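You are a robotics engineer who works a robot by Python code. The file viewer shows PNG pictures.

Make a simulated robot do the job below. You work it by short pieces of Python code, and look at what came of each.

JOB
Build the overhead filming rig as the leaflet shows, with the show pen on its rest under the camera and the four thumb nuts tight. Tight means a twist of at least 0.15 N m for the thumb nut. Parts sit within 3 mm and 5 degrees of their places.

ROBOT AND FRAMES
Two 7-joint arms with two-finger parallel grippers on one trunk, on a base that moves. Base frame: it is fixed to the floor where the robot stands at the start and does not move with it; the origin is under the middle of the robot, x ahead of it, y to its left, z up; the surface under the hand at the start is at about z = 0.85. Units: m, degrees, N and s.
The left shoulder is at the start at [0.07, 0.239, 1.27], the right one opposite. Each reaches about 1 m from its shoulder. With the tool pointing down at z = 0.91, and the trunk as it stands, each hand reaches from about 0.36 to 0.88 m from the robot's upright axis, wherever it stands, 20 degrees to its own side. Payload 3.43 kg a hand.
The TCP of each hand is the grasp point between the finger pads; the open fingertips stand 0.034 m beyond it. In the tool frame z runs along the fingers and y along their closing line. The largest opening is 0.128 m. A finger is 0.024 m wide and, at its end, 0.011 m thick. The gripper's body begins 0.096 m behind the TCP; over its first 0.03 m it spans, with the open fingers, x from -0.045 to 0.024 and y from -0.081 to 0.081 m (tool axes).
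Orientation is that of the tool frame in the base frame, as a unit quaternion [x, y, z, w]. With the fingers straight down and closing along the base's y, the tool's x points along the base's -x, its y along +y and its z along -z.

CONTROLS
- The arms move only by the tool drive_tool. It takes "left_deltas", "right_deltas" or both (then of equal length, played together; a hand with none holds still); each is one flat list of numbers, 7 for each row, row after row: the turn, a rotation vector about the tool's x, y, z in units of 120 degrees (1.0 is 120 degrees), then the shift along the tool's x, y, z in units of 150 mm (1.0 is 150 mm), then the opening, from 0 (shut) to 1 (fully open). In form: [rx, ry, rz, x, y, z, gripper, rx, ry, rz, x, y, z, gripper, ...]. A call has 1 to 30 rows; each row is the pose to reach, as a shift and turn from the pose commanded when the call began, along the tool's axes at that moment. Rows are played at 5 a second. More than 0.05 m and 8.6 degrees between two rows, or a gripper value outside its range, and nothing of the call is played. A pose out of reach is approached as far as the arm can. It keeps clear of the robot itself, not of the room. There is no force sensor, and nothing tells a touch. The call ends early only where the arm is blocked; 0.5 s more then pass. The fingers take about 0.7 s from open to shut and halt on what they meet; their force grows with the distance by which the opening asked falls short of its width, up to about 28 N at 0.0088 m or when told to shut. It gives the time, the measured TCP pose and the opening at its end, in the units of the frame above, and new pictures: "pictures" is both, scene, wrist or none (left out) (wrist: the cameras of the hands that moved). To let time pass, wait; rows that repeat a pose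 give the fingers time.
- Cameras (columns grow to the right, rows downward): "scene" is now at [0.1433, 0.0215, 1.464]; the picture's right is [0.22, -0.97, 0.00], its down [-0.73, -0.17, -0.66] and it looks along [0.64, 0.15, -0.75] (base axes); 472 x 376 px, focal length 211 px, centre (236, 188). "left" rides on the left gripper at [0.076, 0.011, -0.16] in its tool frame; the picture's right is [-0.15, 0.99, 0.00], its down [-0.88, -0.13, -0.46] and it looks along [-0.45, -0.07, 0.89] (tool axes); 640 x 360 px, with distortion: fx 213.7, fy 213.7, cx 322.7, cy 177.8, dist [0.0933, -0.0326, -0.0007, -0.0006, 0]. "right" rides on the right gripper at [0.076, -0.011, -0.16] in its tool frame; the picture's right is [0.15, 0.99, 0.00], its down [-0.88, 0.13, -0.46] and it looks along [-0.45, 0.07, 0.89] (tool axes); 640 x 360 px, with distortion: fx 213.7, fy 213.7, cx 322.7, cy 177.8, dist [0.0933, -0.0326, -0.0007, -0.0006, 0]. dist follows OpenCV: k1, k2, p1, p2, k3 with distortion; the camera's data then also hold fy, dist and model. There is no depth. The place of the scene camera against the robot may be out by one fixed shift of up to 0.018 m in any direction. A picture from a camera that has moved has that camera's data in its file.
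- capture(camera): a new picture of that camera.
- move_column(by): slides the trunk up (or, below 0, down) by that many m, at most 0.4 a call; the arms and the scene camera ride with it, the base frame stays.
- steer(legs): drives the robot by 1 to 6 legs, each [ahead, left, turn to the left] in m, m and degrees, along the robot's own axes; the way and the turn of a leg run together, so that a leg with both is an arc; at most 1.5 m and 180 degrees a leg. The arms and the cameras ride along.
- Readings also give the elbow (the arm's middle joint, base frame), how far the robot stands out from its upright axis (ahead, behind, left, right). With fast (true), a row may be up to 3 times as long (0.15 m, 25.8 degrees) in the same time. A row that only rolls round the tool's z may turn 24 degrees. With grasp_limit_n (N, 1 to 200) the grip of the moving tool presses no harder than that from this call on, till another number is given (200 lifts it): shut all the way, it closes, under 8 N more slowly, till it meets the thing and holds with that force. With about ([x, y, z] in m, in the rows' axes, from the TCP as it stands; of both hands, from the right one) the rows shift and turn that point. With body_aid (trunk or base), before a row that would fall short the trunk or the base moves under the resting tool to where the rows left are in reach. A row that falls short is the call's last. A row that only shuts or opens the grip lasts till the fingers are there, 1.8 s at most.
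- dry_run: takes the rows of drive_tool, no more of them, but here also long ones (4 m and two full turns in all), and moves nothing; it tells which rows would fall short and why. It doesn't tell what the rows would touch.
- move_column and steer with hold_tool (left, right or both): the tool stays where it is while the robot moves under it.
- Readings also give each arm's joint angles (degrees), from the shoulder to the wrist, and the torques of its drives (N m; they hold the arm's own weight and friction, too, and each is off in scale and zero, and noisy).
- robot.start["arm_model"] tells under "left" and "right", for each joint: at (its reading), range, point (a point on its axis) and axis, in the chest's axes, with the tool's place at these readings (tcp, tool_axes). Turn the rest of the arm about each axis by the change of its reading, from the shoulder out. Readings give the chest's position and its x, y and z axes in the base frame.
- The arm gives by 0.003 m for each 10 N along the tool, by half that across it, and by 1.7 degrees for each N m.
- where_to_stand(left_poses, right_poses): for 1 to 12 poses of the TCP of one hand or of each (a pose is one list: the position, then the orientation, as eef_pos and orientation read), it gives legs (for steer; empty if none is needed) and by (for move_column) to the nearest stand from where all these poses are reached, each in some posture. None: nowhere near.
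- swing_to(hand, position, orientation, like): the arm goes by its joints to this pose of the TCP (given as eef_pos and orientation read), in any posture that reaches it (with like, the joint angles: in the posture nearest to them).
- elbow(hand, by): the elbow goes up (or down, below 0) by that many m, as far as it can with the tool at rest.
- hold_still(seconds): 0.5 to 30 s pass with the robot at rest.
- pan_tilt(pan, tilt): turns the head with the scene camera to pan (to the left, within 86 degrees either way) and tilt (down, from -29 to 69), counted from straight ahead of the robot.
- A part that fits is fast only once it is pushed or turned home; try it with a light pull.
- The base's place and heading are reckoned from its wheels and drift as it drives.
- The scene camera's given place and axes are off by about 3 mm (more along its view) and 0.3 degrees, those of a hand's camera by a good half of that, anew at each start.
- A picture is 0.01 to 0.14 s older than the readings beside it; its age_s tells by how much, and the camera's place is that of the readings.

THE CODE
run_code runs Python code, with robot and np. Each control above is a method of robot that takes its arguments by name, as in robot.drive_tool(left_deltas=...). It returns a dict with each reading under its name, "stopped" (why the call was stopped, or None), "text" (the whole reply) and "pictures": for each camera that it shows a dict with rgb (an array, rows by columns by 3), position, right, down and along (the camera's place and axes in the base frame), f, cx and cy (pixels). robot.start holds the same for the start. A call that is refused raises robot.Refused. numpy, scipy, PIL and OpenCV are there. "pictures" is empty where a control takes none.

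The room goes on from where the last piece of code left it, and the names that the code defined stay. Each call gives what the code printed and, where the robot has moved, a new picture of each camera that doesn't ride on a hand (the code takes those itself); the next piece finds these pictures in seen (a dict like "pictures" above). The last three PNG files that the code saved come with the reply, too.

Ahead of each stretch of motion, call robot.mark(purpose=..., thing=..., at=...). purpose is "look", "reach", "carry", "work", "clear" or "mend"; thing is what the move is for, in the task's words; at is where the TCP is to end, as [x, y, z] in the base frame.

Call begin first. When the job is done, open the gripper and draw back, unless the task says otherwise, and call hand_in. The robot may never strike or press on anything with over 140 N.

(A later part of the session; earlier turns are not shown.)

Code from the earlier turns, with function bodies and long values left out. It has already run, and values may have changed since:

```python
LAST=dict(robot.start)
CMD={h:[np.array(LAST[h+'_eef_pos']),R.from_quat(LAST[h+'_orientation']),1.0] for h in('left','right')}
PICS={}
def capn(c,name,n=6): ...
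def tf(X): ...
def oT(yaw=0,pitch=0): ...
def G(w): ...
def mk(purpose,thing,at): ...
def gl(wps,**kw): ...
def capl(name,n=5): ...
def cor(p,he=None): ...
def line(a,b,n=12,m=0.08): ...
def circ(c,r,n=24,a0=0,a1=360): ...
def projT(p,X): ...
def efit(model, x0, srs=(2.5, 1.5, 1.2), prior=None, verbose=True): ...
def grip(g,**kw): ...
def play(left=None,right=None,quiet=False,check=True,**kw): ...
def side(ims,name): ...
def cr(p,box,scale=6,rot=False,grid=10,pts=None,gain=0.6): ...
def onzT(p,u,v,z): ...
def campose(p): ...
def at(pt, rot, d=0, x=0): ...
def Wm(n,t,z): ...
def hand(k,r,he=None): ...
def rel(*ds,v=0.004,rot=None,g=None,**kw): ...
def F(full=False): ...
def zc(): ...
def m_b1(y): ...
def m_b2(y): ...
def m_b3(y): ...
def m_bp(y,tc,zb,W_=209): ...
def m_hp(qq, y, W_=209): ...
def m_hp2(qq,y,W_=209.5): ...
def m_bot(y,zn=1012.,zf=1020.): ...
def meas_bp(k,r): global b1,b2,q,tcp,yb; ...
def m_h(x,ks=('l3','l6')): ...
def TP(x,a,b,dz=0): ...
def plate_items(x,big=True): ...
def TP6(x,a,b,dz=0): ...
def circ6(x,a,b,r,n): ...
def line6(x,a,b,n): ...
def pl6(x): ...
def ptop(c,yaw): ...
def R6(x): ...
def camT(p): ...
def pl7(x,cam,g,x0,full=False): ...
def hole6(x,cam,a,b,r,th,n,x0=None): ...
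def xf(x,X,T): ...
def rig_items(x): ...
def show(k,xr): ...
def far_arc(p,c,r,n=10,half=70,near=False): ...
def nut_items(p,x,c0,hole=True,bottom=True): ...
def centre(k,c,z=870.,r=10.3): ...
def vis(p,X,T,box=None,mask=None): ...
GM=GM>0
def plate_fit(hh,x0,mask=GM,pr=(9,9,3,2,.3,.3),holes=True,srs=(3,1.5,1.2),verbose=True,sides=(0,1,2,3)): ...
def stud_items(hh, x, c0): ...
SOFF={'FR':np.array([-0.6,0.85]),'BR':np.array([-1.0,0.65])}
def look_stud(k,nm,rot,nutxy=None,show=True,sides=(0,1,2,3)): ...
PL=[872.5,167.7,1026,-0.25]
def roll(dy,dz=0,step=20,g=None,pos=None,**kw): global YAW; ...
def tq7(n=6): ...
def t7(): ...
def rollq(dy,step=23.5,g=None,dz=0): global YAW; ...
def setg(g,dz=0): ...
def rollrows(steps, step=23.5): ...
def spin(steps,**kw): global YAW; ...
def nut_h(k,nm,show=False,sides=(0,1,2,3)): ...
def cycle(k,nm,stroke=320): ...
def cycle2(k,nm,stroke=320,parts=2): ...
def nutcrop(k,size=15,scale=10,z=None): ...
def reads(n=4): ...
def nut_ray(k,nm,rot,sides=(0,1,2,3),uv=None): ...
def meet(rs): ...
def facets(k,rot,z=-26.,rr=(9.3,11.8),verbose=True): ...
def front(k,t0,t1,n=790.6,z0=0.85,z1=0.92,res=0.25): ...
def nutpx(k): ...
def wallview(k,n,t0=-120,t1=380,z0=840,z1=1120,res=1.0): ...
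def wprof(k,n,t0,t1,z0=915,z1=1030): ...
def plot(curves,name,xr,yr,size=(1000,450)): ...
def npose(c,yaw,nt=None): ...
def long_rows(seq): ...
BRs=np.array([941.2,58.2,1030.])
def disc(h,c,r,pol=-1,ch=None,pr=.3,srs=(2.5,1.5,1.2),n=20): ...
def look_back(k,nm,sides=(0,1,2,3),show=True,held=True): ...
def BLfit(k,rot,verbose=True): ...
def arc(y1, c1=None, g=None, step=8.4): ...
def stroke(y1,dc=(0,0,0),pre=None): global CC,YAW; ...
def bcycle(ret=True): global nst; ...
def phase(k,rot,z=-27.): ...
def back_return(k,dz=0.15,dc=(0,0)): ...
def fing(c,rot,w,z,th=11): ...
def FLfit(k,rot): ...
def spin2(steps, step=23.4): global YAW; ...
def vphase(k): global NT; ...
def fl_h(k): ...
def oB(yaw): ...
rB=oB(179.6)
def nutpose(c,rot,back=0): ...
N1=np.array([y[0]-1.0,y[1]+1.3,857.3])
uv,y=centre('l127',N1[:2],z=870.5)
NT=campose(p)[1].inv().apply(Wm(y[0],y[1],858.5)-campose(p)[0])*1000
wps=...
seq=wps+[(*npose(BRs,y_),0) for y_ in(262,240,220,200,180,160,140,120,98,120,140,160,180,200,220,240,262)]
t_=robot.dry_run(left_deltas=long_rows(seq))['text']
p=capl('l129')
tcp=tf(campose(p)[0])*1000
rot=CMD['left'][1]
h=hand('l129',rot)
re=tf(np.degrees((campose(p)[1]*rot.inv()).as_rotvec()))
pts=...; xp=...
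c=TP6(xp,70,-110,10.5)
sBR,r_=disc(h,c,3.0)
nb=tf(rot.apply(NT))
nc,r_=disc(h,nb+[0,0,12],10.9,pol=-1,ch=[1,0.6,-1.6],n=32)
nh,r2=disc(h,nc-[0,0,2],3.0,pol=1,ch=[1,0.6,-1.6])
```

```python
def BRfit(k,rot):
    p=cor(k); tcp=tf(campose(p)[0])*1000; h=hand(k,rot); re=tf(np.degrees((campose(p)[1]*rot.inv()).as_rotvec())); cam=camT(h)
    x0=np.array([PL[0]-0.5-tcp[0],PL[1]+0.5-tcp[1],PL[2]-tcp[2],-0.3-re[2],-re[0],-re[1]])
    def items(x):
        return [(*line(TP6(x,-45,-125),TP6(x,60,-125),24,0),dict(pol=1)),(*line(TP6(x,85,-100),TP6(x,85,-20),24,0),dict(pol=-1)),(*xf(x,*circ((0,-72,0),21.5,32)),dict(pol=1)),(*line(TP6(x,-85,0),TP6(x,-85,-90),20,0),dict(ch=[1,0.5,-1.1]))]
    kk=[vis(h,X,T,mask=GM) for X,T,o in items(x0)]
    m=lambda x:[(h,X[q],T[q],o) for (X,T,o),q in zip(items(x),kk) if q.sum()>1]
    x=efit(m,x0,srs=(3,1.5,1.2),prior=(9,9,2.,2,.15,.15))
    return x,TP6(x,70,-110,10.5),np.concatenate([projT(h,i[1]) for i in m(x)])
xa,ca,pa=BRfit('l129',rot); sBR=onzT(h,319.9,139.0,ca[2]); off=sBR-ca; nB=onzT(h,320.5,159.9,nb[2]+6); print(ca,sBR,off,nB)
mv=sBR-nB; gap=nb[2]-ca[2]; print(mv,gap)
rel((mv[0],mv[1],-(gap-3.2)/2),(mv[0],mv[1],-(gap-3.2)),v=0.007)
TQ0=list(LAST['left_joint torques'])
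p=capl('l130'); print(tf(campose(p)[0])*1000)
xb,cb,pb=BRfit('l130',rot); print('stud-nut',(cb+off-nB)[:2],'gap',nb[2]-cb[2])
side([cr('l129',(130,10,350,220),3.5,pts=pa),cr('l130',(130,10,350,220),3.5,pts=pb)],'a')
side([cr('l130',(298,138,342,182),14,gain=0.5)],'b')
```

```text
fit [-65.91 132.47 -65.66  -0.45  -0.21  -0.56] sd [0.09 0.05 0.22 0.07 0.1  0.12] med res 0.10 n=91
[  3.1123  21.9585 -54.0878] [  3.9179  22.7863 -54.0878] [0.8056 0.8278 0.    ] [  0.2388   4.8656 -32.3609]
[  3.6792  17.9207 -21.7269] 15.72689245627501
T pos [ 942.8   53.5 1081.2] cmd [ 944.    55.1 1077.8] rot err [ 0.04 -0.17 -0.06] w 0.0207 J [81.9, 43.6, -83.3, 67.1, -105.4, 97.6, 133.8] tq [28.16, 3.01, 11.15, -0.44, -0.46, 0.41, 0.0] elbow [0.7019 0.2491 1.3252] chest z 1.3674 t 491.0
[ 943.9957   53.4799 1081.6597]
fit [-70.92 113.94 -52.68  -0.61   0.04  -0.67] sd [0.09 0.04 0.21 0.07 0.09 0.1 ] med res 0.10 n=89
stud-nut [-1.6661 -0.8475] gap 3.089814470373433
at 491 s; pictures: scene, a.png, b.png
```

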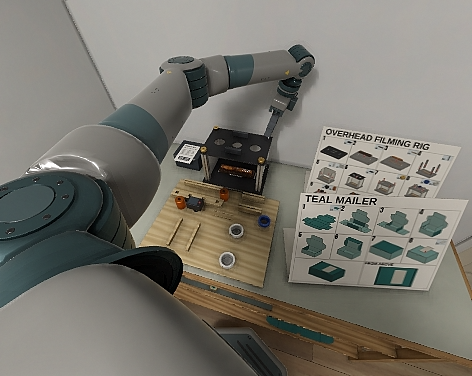

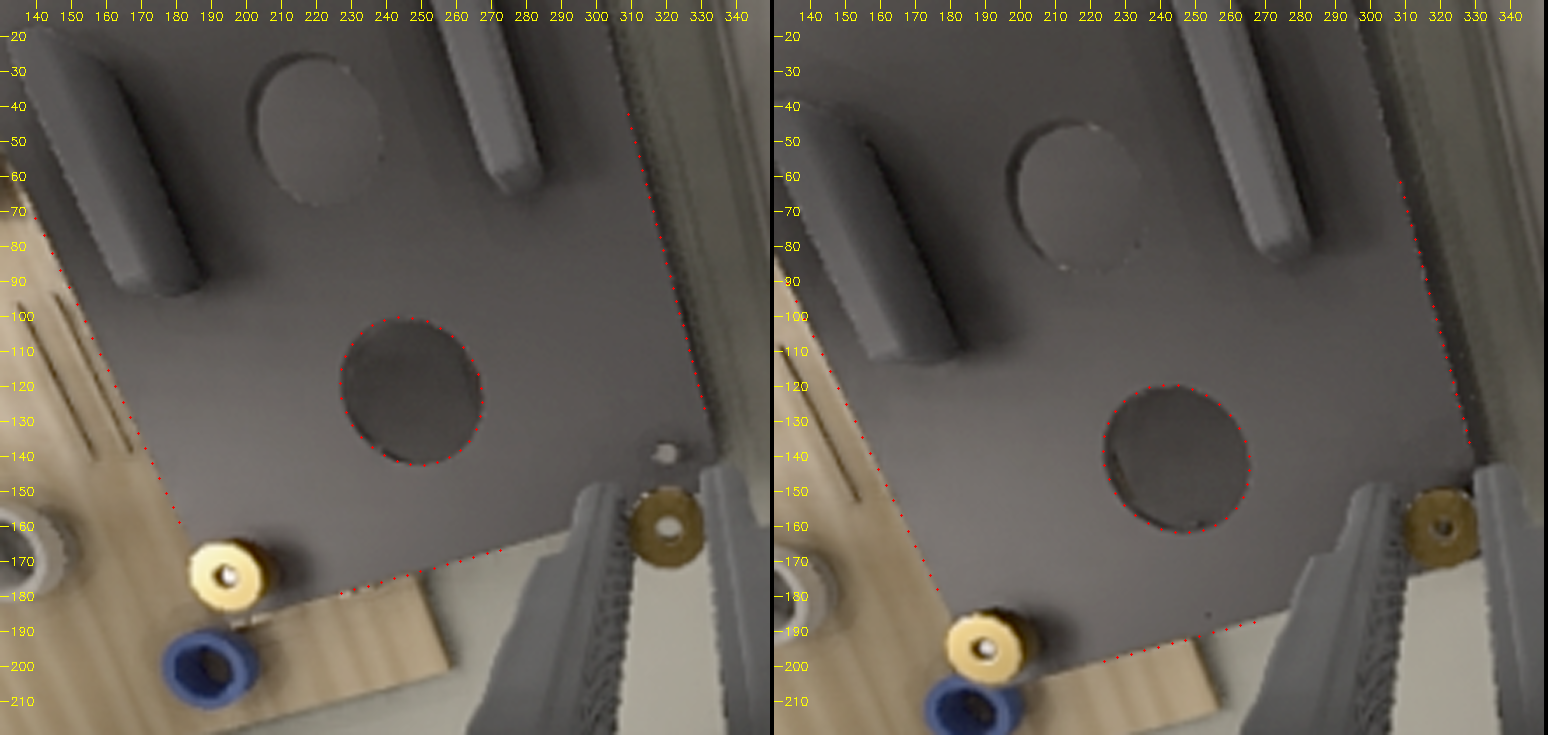

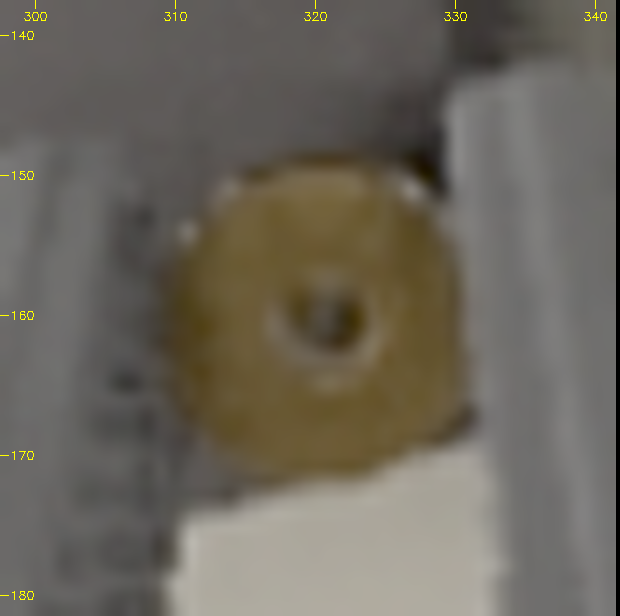

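```python
rel((-1.7,-0.7,-1.2),(-1.7,-0.7,-7.3),v=0.002); f=F()
p=capl('l131'); print(tf(campose(p)[0])*1000)
xb,cb,pb=BRfit('l131',rot); print('stud-nut',(cb+off-nB)[:2],'gap',nb[2]-cb[2])
side([cr(k,(298,138,342,182),14,gain=0.5) for k in('l130','l131')],'b')
```

```text
T pos [ 941.    53.8 1074.5] cmd [ 942.3   54.4 1070.5] rot err [ 0.04 -0.01 -0.04] w 0.0207 J [81.3, 43.6, -83.3, 67.3, -105.5, 97.1, 134.0] tq [27.29, 2.75, 10.63, -1.05, -0.75, 0.26, -0.02] elbow [0.6986 0.2493 1.3193] chest z 1.366 t 492.8
force [ 1.4  0.2 -1.8]
[ 941.7431   54.1757 1073.2641]
fit [-69.24 114.15 -46.54  -0.4   -0.07  -0.57] sd [0.09 0.05 0.2  0.08 0.09 0.1 ] med res 0.11 n=90
stud-nut [ 0.4443 -0.3629] gap -3.1406754035717057
at 493 s; pictures: scene, b.png
```

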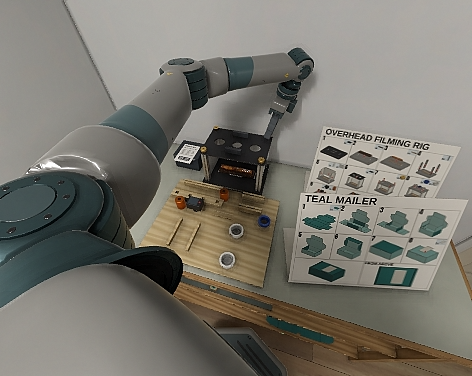

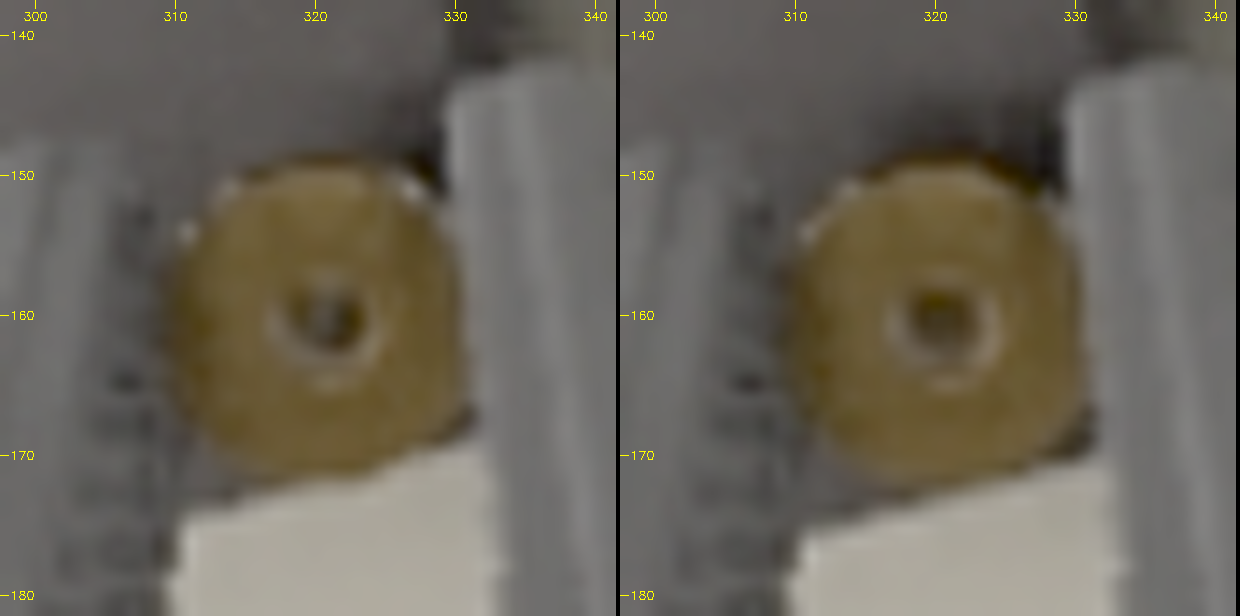

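```python
rel((0,0,-4.8),v=0.002); f=F()
p=capl('l132'); xb,cb,pb=BRfit('l132',rot); print('stud-nut',(cb+off-nB)[:2],'gap',nb[2]-cb[2])
assert nb[2]-cb[2]<-4.3
YAW=262.; CC=tf(CMD['left'][0]+CMD['left'][1].apply(NT/1000))*1000; print(CC)
mk('work','thumb nut',CMD['left'][0])
stroke(180,(0,0,-0.25))
p=capl('l133'); s=capn('scene','s133',6)
side([cr(p,(0,0,640,360),1.5,grid=50),cr(s,(230,30,340,170),4,gain=0.6)],'b')
```

```text
T pos [ 940.9   52.8 1069.9] cmd [ 942.3   54.4 1065.7] rot err [ 0.12  0.07 -0.03] w 0.0207 J [80.9, 43.5, -83.4, 67.0, -105.6, 96.8, 133.9] tq [28.76, 3.08, 10.87, -1.28, -1.29, -0.25, 0.03] elbow [0.6985 0.2474 1.3195] chest z 1.3659 t 493.9
force [ 4.5 -0.1 -1.2]
fit [-69.02 114.31 -42.98  -0.41  -0.02  -0.69] sd [0.09 0.05 0.21 0.08 0.1  0.1 ] med res 0.10 n=89
stud-nut [ 0.6257 -0.2214] gap -6.74765945230439
[ 942.9792   59.2207 1027.3731]
 yaw 180 nut [ 941.5   57.1 1031.3] cmd [ 943.    59.2 1027.1] J [-106.3, 78.9, 59.7] tq7 -0.01 w 0.0207 t 496.5 F [ 3.2 -1.4 -8.4]
at 497 s; pictures: scene, b.png
```

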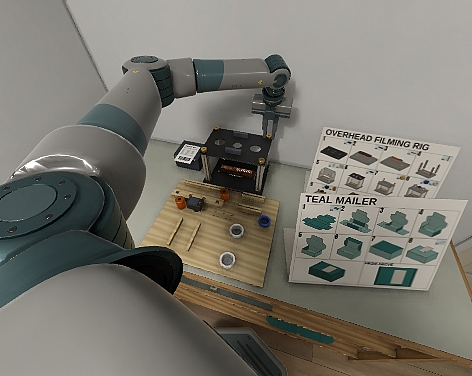

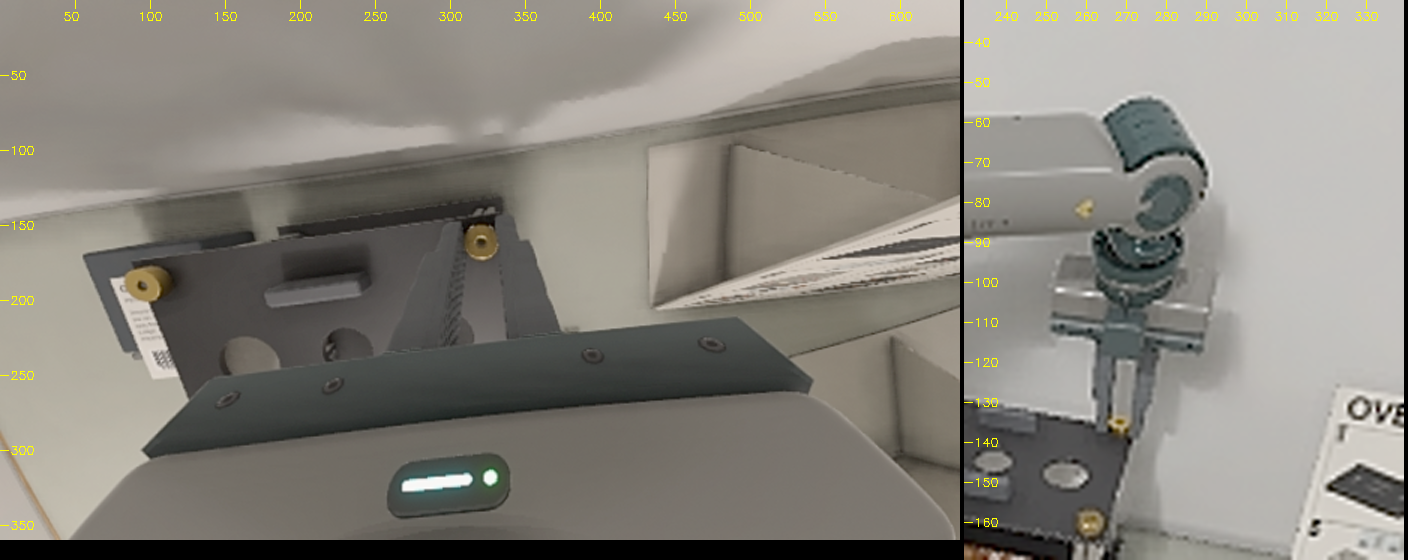

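```python
stroke(98,(-0.7,0,-0.25)); nst=1; ims=[]
def br_return(dz=0.1):
    stroke(262,(0,0,dz),pre=G(0.033)); k='br%d'%nst; capl(k); ims.append(phase(k,oB(262)))
    import io,contextlib
    with contextlib.redirect_stdout(io.StringIO()): xb,cb,pb=BRfit(k,oB(262))
    clr=-(cb[2]-10.5)-37.3; print('    corner above plate %.1f'%clr); return clr
br_return(0.3)
for i in range(4):
    stroke(98,(0,0,-0.5),pre=0); nst+=1; br_return()
side(ims,'a')
```

```text
yaw 98 nut [ 940.7   57.3 1030.4] cmd [ 942.3   59.2 1026.9] J [-87.4, 75.7, -37.1] tq7 -0.10 w 0.0207 t 499.1 F [ 2.2  0.2 -5.1]
 yaw 262 nut [ 942.5   58.1 1029.4] cmd [ 942.3   59.2 1027.2] J [-106.7, 96.4, 134.3] tq7 -0.04 w 0.0329 t 504.6 F [-0.4 -0.2 -0.1]
    br1 nut [-0.48  4.65] r 10.76 facets 0.026/-2.0  0.071/-2.5 tip 11
    corner above plate 3.4
 yaw 98 nut [ 941.3   57.3 1029.6] cmd [ 942.3   59.2 1026.7] J [-87.7, 75.5, -37.3] tq7 -0.11 w 0.0206 t 509.8 F [ 1.8  0.9 -2.9]
 yaw 262 nut [ 940.1   56.3 1029.2] cmd [ 942.3   59.2 1026.8] J [-105.6, 95.9, 134.3] tq7 0.01 w 0.0328 t 515.3 F [-0.1 -0.2 -0.1]
    br2 nut [0.53 6.12] r 10.82 facets 0.024/12.0  0.059/11.8 tip 15
    corner above plate 2.4
 yaw 98 nut [ 940.9   58.9 1028.7] cmd [ 942.3   59.2 1026.3] J [-86.8, 75.1, -37.6] tq7 -0.03 w 0.0207 t 520.8 F [ 3.5 -1.2 -2. ]
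 yaw 262 nut [ 941.8   57.9 1029.2] cmd [ 942.3   59.2 1026.4] J [-105.7, 95.8, 134.0] tq7 0.01 w 0.0328 t 526.3 F [-0.2 -0.4  0.3]
    br3 nut [-0.46  4.89] r 10.76 facets 0.014/1.3  0.050/1.9 tip 9
    corner above plate 1.8
 yaw 98 nut [ 941.6   57.5 1028.6] cmd [ 942.3   59.2 1025.9] J [-86.5, 75.3, -37.9] tq7 -0.10 w 0.0208 t 531.6 F [ 3.2  1.5 -2.1]
 yaw 262 nut [ 940.2   57.4 1028.5] cmd [ 942.3   59.2 1026. ] J [-106.0, 95.8, 134.3] tq7 0.02 w 0.0328 t 537.3 F [-0.1  0.1 -0.4]
    br4 nut [-0.02  5.41] r 10.83 facets 0.022/-6.2  0.080/-7.2 tip 10
    corner above plate 2.0
 yaw 98 nut [ 941.5   58.5 1029.1] cmd [ 942.3   59.2 1025.5] J [-86.3, 75.3, -37.5] tq7 -0.03 w 0.0204 t 542.4 F [ 3.6 -2.  -0.6]
 yaw 262 nut [ 942.3   56.2 1029.1] cmd [ 942.3   59.2 1025.6] J [-104.9, 95.7, 134.1] tq7 0.02 w 0.0337 t 547.6 F [ 0.3  0.1 -0.2]
    br5 nut [-0.41  5.93] r 10.79 facets 0.024/8.8  0.083/9.2 tip 12
    corner above plate 1.8
at 548 s; pictures: scene, a.png
```

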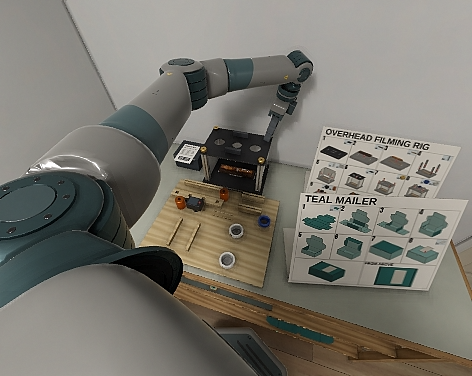

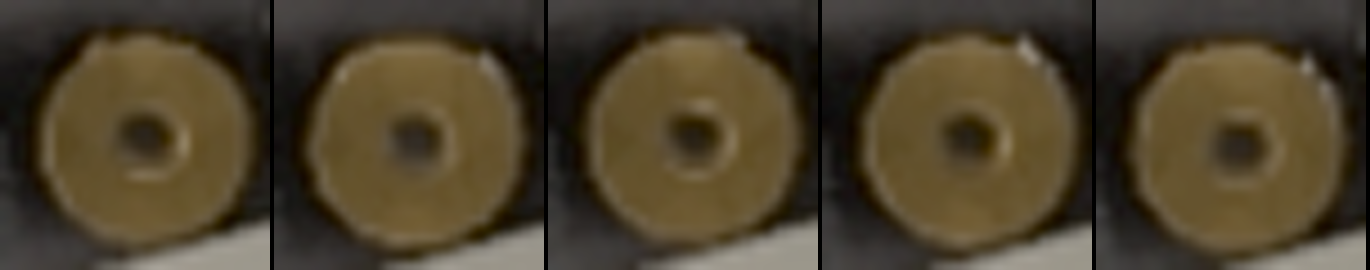

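```python
CC=CC+[-0.5,0.3,0]
for i in range(4):
    stroke(98,(0,0,-0.4),pre=0); nst+=1; br_return(0.3)
side(ims[-5:],'a')
```

```text
yaw 98 nut [ 941.4   57.6 1028. ] cmd [ 941.8   59.5 1025.2] J [-87.1, 75.2, -37.2] tq7 -0.05 w 0.0211 t 552.8 F [ 1.7 -2.3 -2.4]
 yaw 262 nut [ 939.9   57.7 1027.3] cmd [ 941.8   59.5 1025.5] J [-104.8, 94.9, 134.7] tq7 0.03 w 0.0332 t 558.1 F [-0.1 -0.2 -0.4]
    br6 nut [0.21 5.19] r 10.80 facets 0.021/-0.4  0.058/-0.9 tip 9
    corner above plate 0.4
 yaw 98 nut [ 941.5   58.8 1026.9] cmd [ 941.8   59.5 1025.1] J [-86.1, 74.1, -37.5] tq7 -0.07 w 0.0205 t 563.2 F [ 2.3 -0.2 -0.7]
 yaw 262 nut [ 941.5   57.6 1029.6] cmd [ 941.8   59.5 1025.4] J [-104.2, 95.2, 134.6] tq7 0.01 w 0.0327 t 568.5 F [-0.3 -0.1  0.2]
    br7 nut [0.13 5.32] r 10.73 facets 0.017/-8.2  0.024/-8.2 tip 11
    corner above plate 2.2
 yaw 98 nut [ 941.3   58.7 1029. ] cmd [ 941.8   59.5 1025. ] J [-86.7, 74.7, -37.6] tq7 -0.04 w 0.0209 t 573.6 F [ 0.6  0.  -4.7]
 yaw 262 nut [ 941.3   58.9 1028.9] cmd [ 941.8   59.5 1025.3] J [-103.6, 94.6, 134.9] tq7 -0.04 w 0.0327 t 578.9 F [-0.5 -0.4  0. ]
    br8 nut [0.3  5.01] r 10.73 facets 0.022/6.0  0.052/5.2 tip 19
    corner above plate 1.5
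 yaw 98 nut [ 940.7   58.  1028.5] cmd [ 941.8   59.5 1024.9] J [-86.3, 74.3, -37.2] tq7 -0.20 w 0.0209 t 584.6 F [ 1.8 -0.5 -2.5]
 yaw 262 nut [ 940.8   58.5 1027.8] cmd [ 941.8   59.5 1025.2] J [-103.4, 94.8, 134.7] tq7 0.01 w 0.0328 t 590.6 F [-0.1 -0.4  0.7]
    br9 nut [0.55 5.52] r 10.70 facets 0.014/-8.4  0.035/-7.6 tip 25
    corner above plate 1.6
at 591 s; pictures: scene, a.png
```

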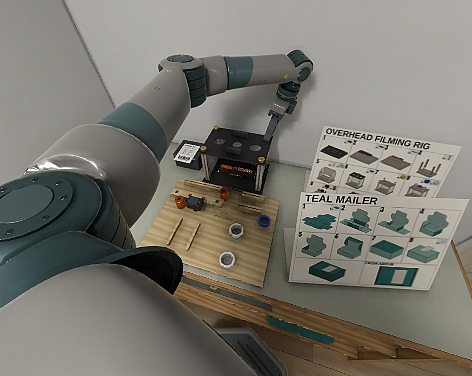

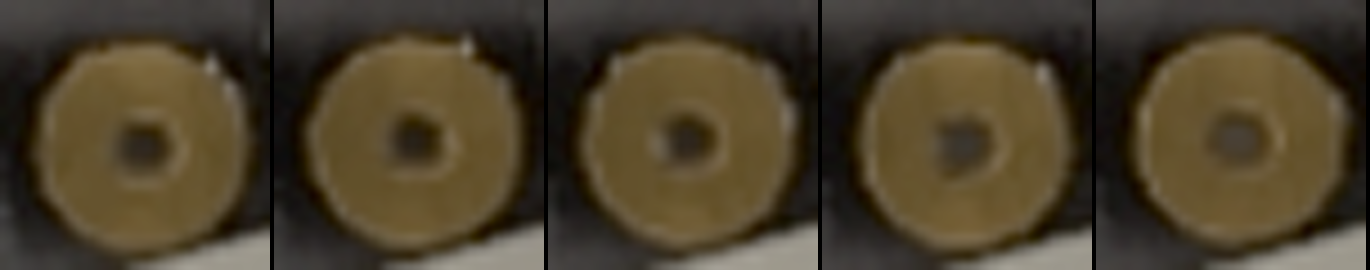

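```python
stroke(172,(0,0,0),pre=0)
play(left=[(CMD['left'][0],CMD['left'][1],G(0.036))],quiet=True,check=False); print('open tq7',t7())
capl('br10',8); im=phase('br10',oB(172))
side([ims[-1],im],'a')
s=capn('scene','s134',8)
side([cr(s,(190,115,285,200),10,gain=0.5)],'b')
print([k for k in PICS if k[0] in 'lr' and int(''.join(c for c in k if c.isdigit()) or 0)<12])
```

```text
yaw 172 nut [ 942.4   58.2 1028.9] cmd [ 941.8   59.5 1025.2] J [-103.7, 76.1, 52.1] tq7 -0.07 w 0.0205 t 594.4 F [ 1.2 -0.2 -3.5]
open tq7 0.02
    br10 nut [ 4.42 -1.59] r 10.76 facets 0.026/-9.2  0.100/-9.4 tip 60
['leaf1', 'leaf2', 'r3', 'l2', 'l3', 'l4', 'l5', 'l6', 'l7', 'l8', 'l9', 'l10', 'l11']
at 596 s; pictures: scene, a.png, b.png
```

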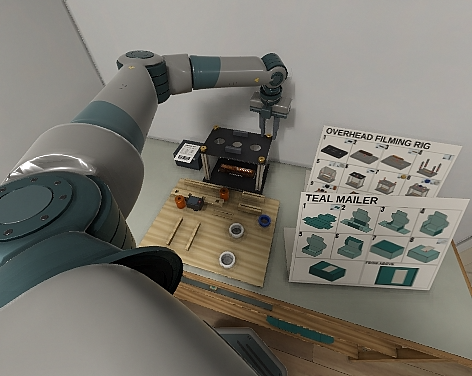

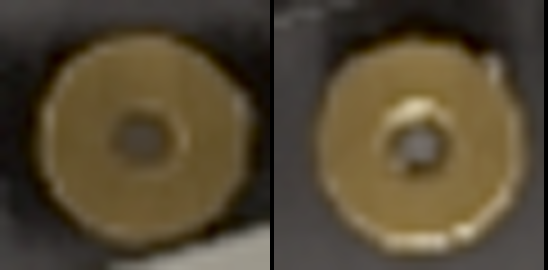

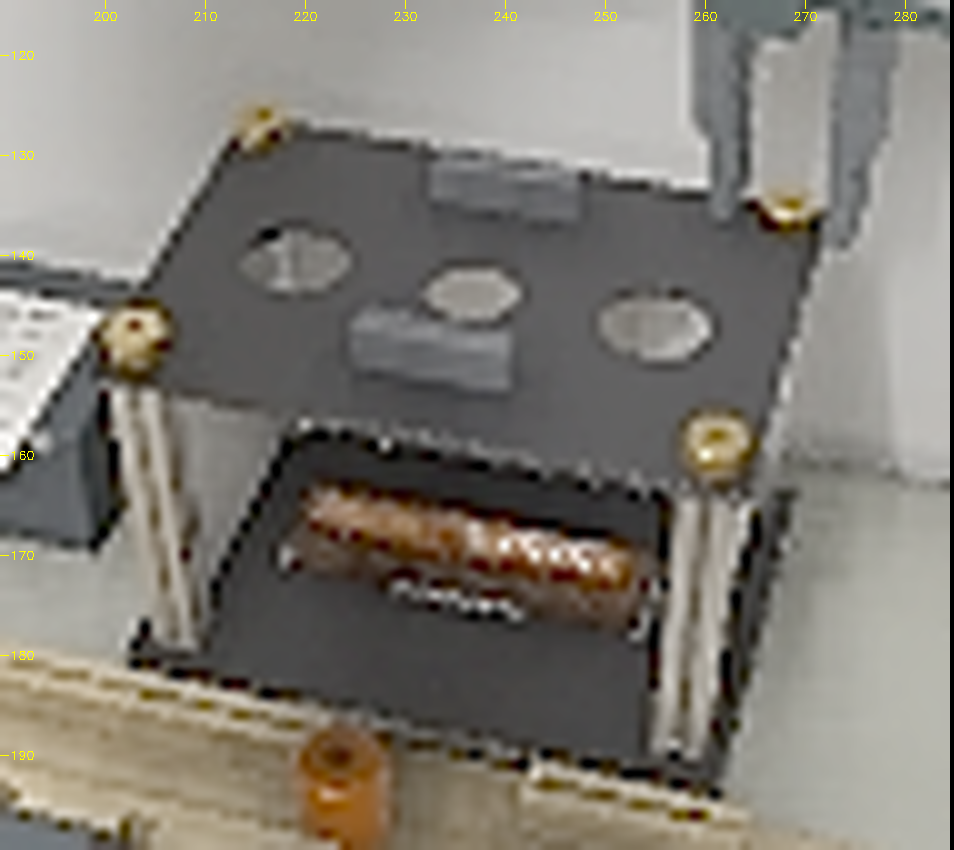

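```python
for k in('leaf1','leaf2','r3'):
    print(k,PICS[k]['rgb'].shape,tf(PICS[k]['position'])*1000)
side([cr(PICS['leaf1'],(0,0,640,360),2,grid=50,gain=0.9)],'a')
side([cr(PICS['leaf2'],(0,0,640,360),2,grid=50,gain=0.9)],'b')
def around(k,c,r=30,scale=6,gain=0.7):
    q=cor(k); uv=projT(q,c); return cr(q,(max(uv[0]-r,0),max(uv[1]-r,0),uv[0]+r,uv[1]+r),scale,gain=gain)
side([around('l103',[657.8,3.5,872],36),around('l103',[587,91,872],42),around('l124',[481,91,872],28,8),around('l124',[657.8,3.5,872],22,9)],'c')
```

```text
leaf1 (360, 640, 3) [ 660.3523 -349.584  1300.7   ]
leaf2 (360, 640, 3) [ 723.6052 -375.4209 1190.3   ]
r3 (360, 640, 3) [ 356.0723 -242.6873 1353.7   ]
at 596 s; pictures: a.png, b.png, c.png
```

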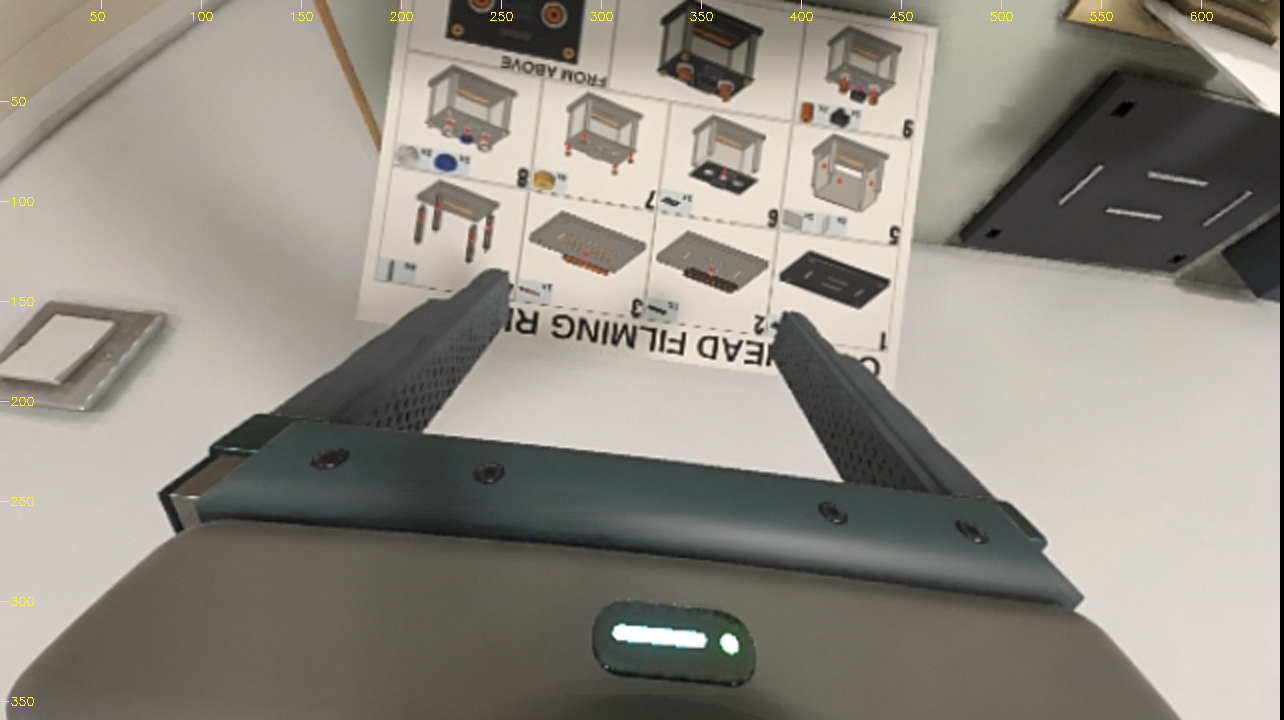

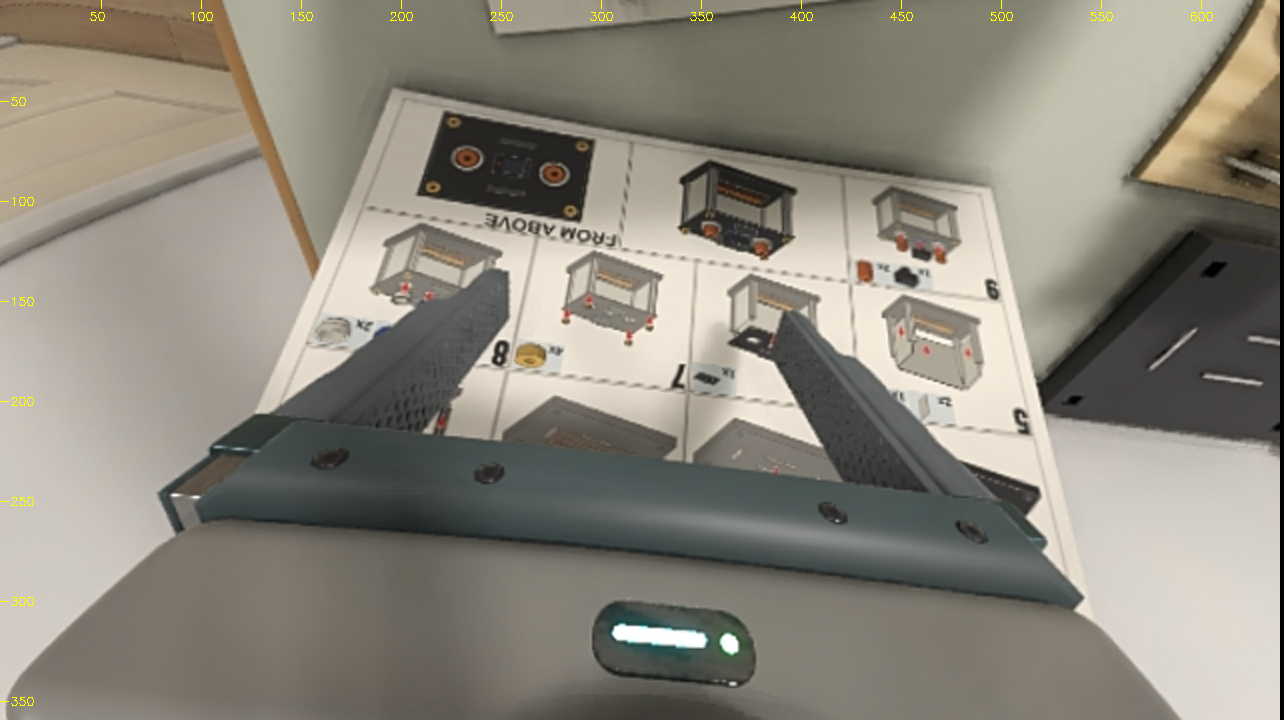

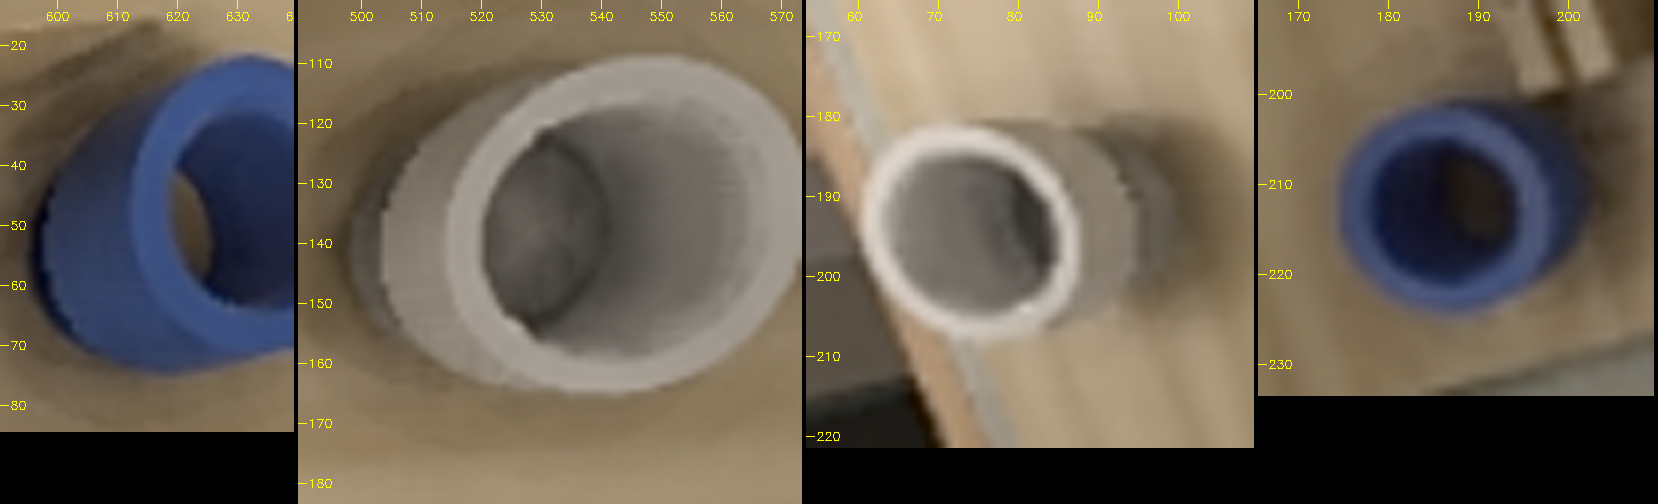

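```python
side([cr(PICS['leaf2'],(200,50,310,120),8,rot=True,grid=0,gain=0.6),cr(PICS['leaf2'],(420,85,490,150),8,rot=True,grid=0,gain=0.8)],'a')
BLU=[-1,-0.2,1.3]; WH=[-0.6,0,1.2]
def part_items(q,x,c0,ch,low=True):
    n,t,zt,ro,ri,hf=x[:6]
    it=[(q,*circ((n,t,zt),ri,20),dict(pol=1))]
    a0,a1=far_arc(q,c0,ro,half=85); it.append((q,*circ((n,t,zt),ro,16,a0,a1),dict(pol=-1,ch=ch)))
    if low:
        a0,a1=far_arc(q,c0,ro,near=True,half=50); it.append((q,*circ((n,t,zt-hf),ro,10,a0,a1),dict(pol=-1) if ch is WH else dict(pol=-1,ch=ch)))
    return it
def fitpart(ks,x0,ch,lowks):
    qs=[cor(k) for k in ks]
    m=lambda x:sum([part_items(q,x,x0[:2],ch,k in lowks) for k,q in zip(ks,qs)],[])
    x=efit(m,x0,srs=(3,2,1.5)); ims=[]
    for k,q in zip(ks,qs):
        pts=np.concatenate([projT(q,i[1]) for i in part_items(q,x,x0[:2],ch,k in lowks)]+[projT(q,circ((x[0],x[1],858.5),x[3]-3.7,12,*far_arc(q,x0[:2],0,near=True,half=60))[0])]); lo=np.maximum(pts.min(0)-8,0); hi=np.minimum(pts.max(0)+8,[640,360])
        ims.append(cr(q,(*lo,*hi),5,pts=pts,grid=0))
    return x,ims
xR,i1=fitpart(['l103','l121','l129','l95','l72'],[657.8,3.5,880,21.5,15.5,15],BLU,['l103'])
xC1,i2=fitpart(['l103','l68','l95','l71','l67'],[587,91,885,25,18.5,12],WH,['l103'])
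xC2,i3=fitpart(['l71','l124','l63','l117'],[481.5,91.3,885,25,18.5,12],WH,['l124'])
side(i1,'b'); side(i2+i3[:2],'c')
```

```text
fit [658.51   4.6  879.09  21.98  15.72  11.88] sd [0.11 0.16 0.21 0.15 0.12 0.33] med res 0.28 n=153
fit [591.17  91.83 885.29  24.46  19.53  12.83] sd [0.09 0.11 0.22 0.13 0.1  0.44] med res 0.28 n=183
fit [481.11  92.12 883.68  24.84  19.59  11.14] sd [0.46 0.16 0.45 0.2  0.13 0.45] med res 0.26 n=148
at 596 s; pictures: a.png, b.png
```

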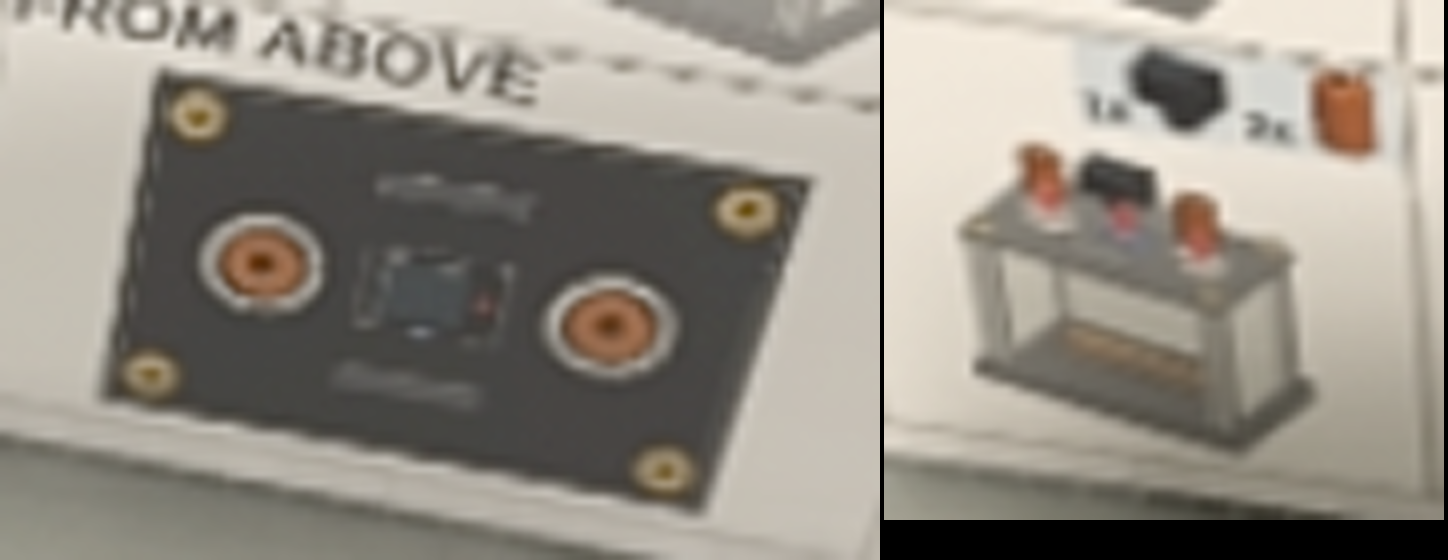

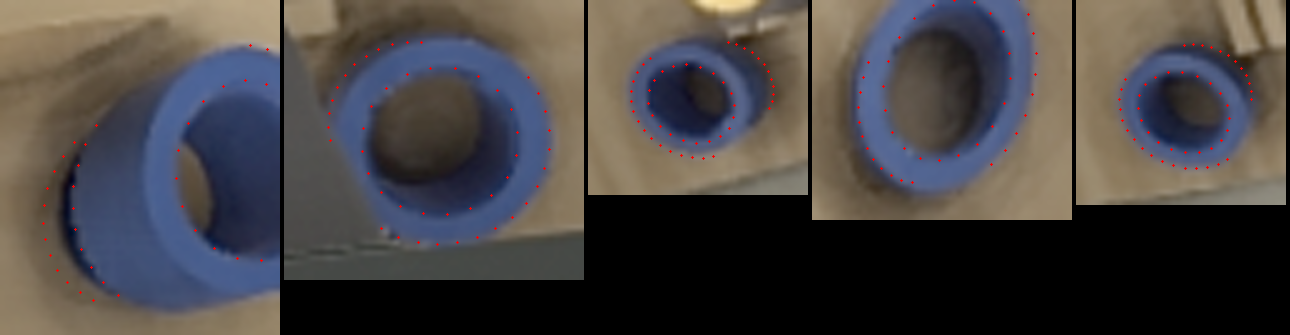

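```python
for k,uvs in(('l121',[(459.5,181),(545,163),(640,120),(470,212)]),('l125',[])):
    for uv in uvs: print(k,uv,onzT(k,*uv,852).round(0),onzT(k,*uv,900).round(0))
side([cr(k,(320,0,640,260),2.5,grid=50) for k in('l125','l68')],'a')
side([cr('l71',(150,140,440,240),5,grid=50)],'b')
side(i2+i3[:2],'c')
```

```text
l121 (459.5, 181) [664. -68. 852.] [674. -42. 900.]
l121 (545, 163) [ 671. -153.  852.] [ 680. -111.  900.]
l121 (640, 120) [ 702. -247.  852.] [ 705. -188.  900.]
l121 (470, 212) [627. -76. 852.] [644. -49. 900.]
at 596 s; pictures: a.png, b.png
```

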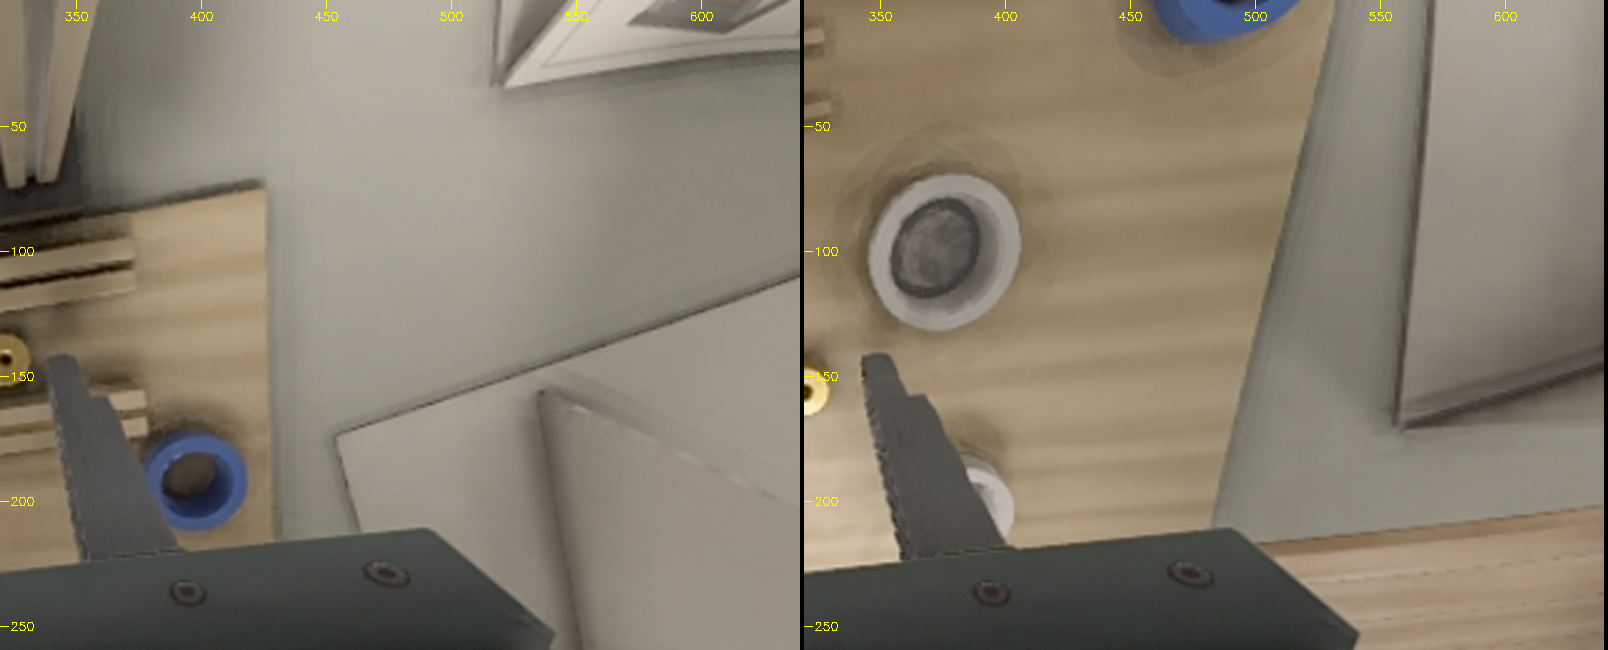

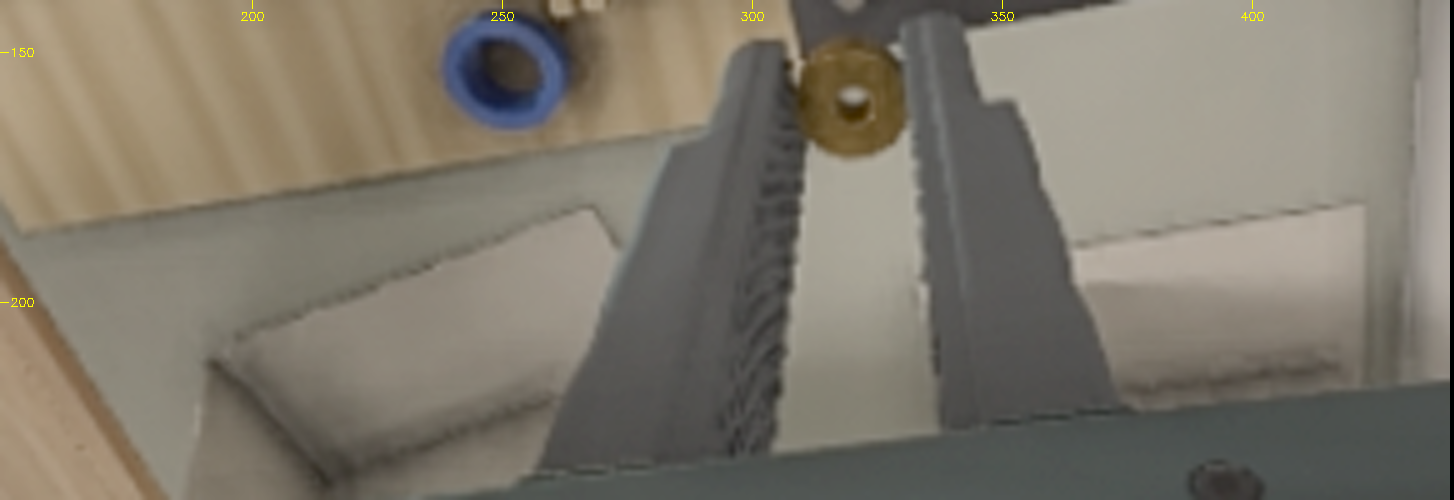

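```python
p0=CMD['left'][0]
mk('clear','thumb nut',p0+Wm(-10,0,32))
gl([(p0+Wm(-10,0,32),None,G(0.036))],v=0.016,ease=False)
rV=oT(179.7,0)
mk('reach','blue ring',Wm(658.5,4.5,903))
gl([(Wm(730,22,1105),oT(177,-5),G(0.05)),(Wm(664,6,1010),rV,G(0.06)),(Wm(659,5,935),rV,G(0.06))],v=0.035,blend=0.04)
def rim(k,c,ro,ri,ch,rot=None):
    p=cor(k); tcp=tf(campose(p)[0])*1000; rot=rot or CMD['left'][1]; h=hand(k,rot)
    def m(x):
        a0,a1=far_arc(h,(0,0),0,half=60)
        return [(h,*circ((x[0],x[1],x[2]),x[3],24),dict(pol=1)),(h,*circ((x[0],x[1],x[2]),x[4],12,a0,a1),dict(pol=-1,ch=ch))]
    x0=[c[0]-tcp[0],c[1]-tcp[1],c[2]-tcp[2],ri,ro]
    x=efit(m,x0,srs=(3.5,2,1.2),prior=[9,9,.01,1,1])
    return x,np.concatenate([projT(h,i[1]) for i in m(x)])
p=capl('l135'); print(tf(campose(p)[0])*1000)
x,pts=rim('l135',xR[:3],21.8,15.6,BLU)
side([cr(p,(265,105,380,200),9,pts=pts)],'a')
```

```text
T pos [ 925.7   60.2 1099. ] cmd [ 926.9   60.2 1095.5] rot err [-0.18 -0.11 -0.29] w 0.0359 J [85.5, 57.0, -88.3, 87.8, -102.8, 79.5, 52.8] tq [24.49, 2.18, 12.75, -1.37, -0.41, 0.1, -0.04] elbow [0.6736 0.3443 1.3438] chest z 1.3641 t 596.7
T pos [658.7   2.1 937.5] cmd [659.   5. 935.] rot err [-0.08 -0.47 -0.13] w 0.0599 J [69.0, 53.8, -95.6, 119.0, -112.9, 76.7, 97.2] tq [19.22, 5.21, 10.54, 2.05, -0.38, 0.11, 0.04] elbow [0.6623 0.329  1.262 ] chest z 1.3676 t 600.0
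[658.7208   3.4264 937.5183]
fit [ -0.53   1.44 -58.43  15.88  21.89] sd [0.04 0.03 0.   0.03 0.04] med res 0.06 n=40
at 600 s; pictures: scene, a.png
```

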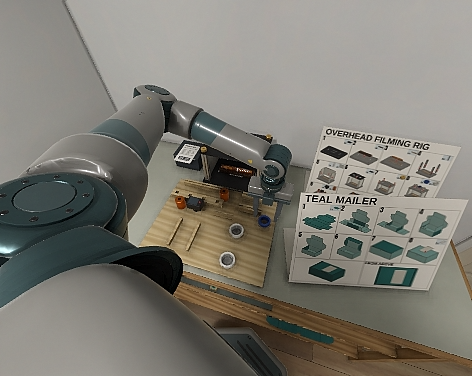

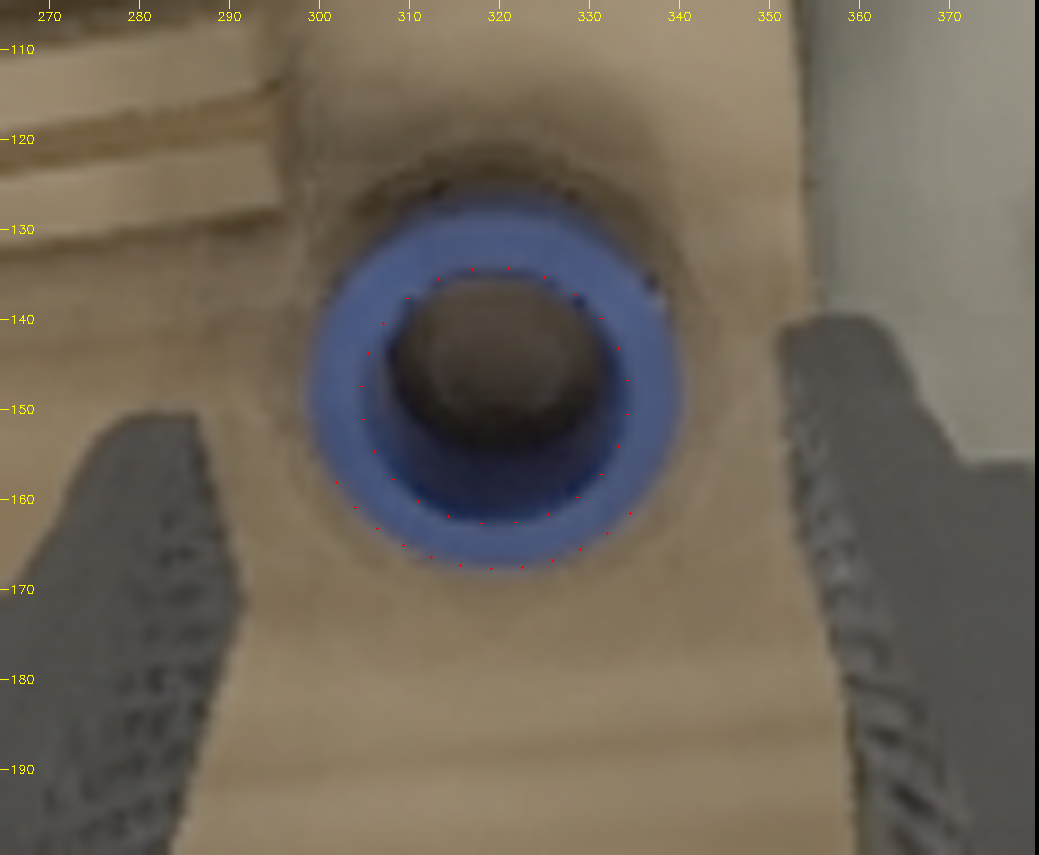

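```python
gl([(Wm(658.5,6.3,901.3),rV,G(0.056))],v=0.012)
grip(0)
p=capl('l136'); tcp=tf(campose(p)[0])*1000; print(tcp)
xg,pts=rim('l136',xR[:3],21.9,15.9,BLU)
mk('carry','blue ring',Wm(872,168,1063))
rel((0,0,25),v=0.012)
p=capl('l137'); print(tf(campose(p)[0])*1000)
side([cr('l136',(275,115,365,200),8,pts=pts),cr('l137',(275,115,365,200),8,pts=pts)],'a')
```

```text
T pos [657.8   4.7 902.8] cmd [658.5   6.3 901.3] rot err [ 0.02 -0.34 -0.13] w 0.0573 J [65.7, 52.8, -96.4, 115.9, -115.8, 74.0, 96.3] tq [19.37, 5.42, 10.49, 1.63, -0.38, 0.12, 0.06] elbow [0.6625 0.3299 1.2466] chest z 1.3676 t 601.4
T pos [657.6   4.  903.5] cmd [658.5   6.3 901.3] rot err [ 0.02 -0.34 -0.02] w 0.0428 J [65.7, 52.7, -96.3, 115.8, -115.7, 74.1, 96.4] tq [19.35, 6.17, 10.63, 1.62, -0.41, 0.19, -0.02] elbow [0.66   0.3244 1.2436] chest z 1.3676 t 602.8
[658.4444   4.112  903.2194]
fit [ -1.25   0.46 -24.13  15.94  21.76] sd [0.05 0.04 0.01 0.03 0.05] med res 0.07 n=40
T pos [657.8   4.7 927.2] cmd [658.5   6.3 926.3] rot err [ 0.02 -0.34 -0.02] w 0.0428 J [68.4, 53.7, -96.2, 118.0, -113.5, 75.7, 96.7] tq [20.44, 5.84, 11.24, 1.35, -0.23, 0.19, -0.04] elbow [0.664  0.3292 1.2595] chest z 1.3672 t 604.4
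[660.2579   5.1886 926.5533]
at 604 s; pictures: scene, a.png
```

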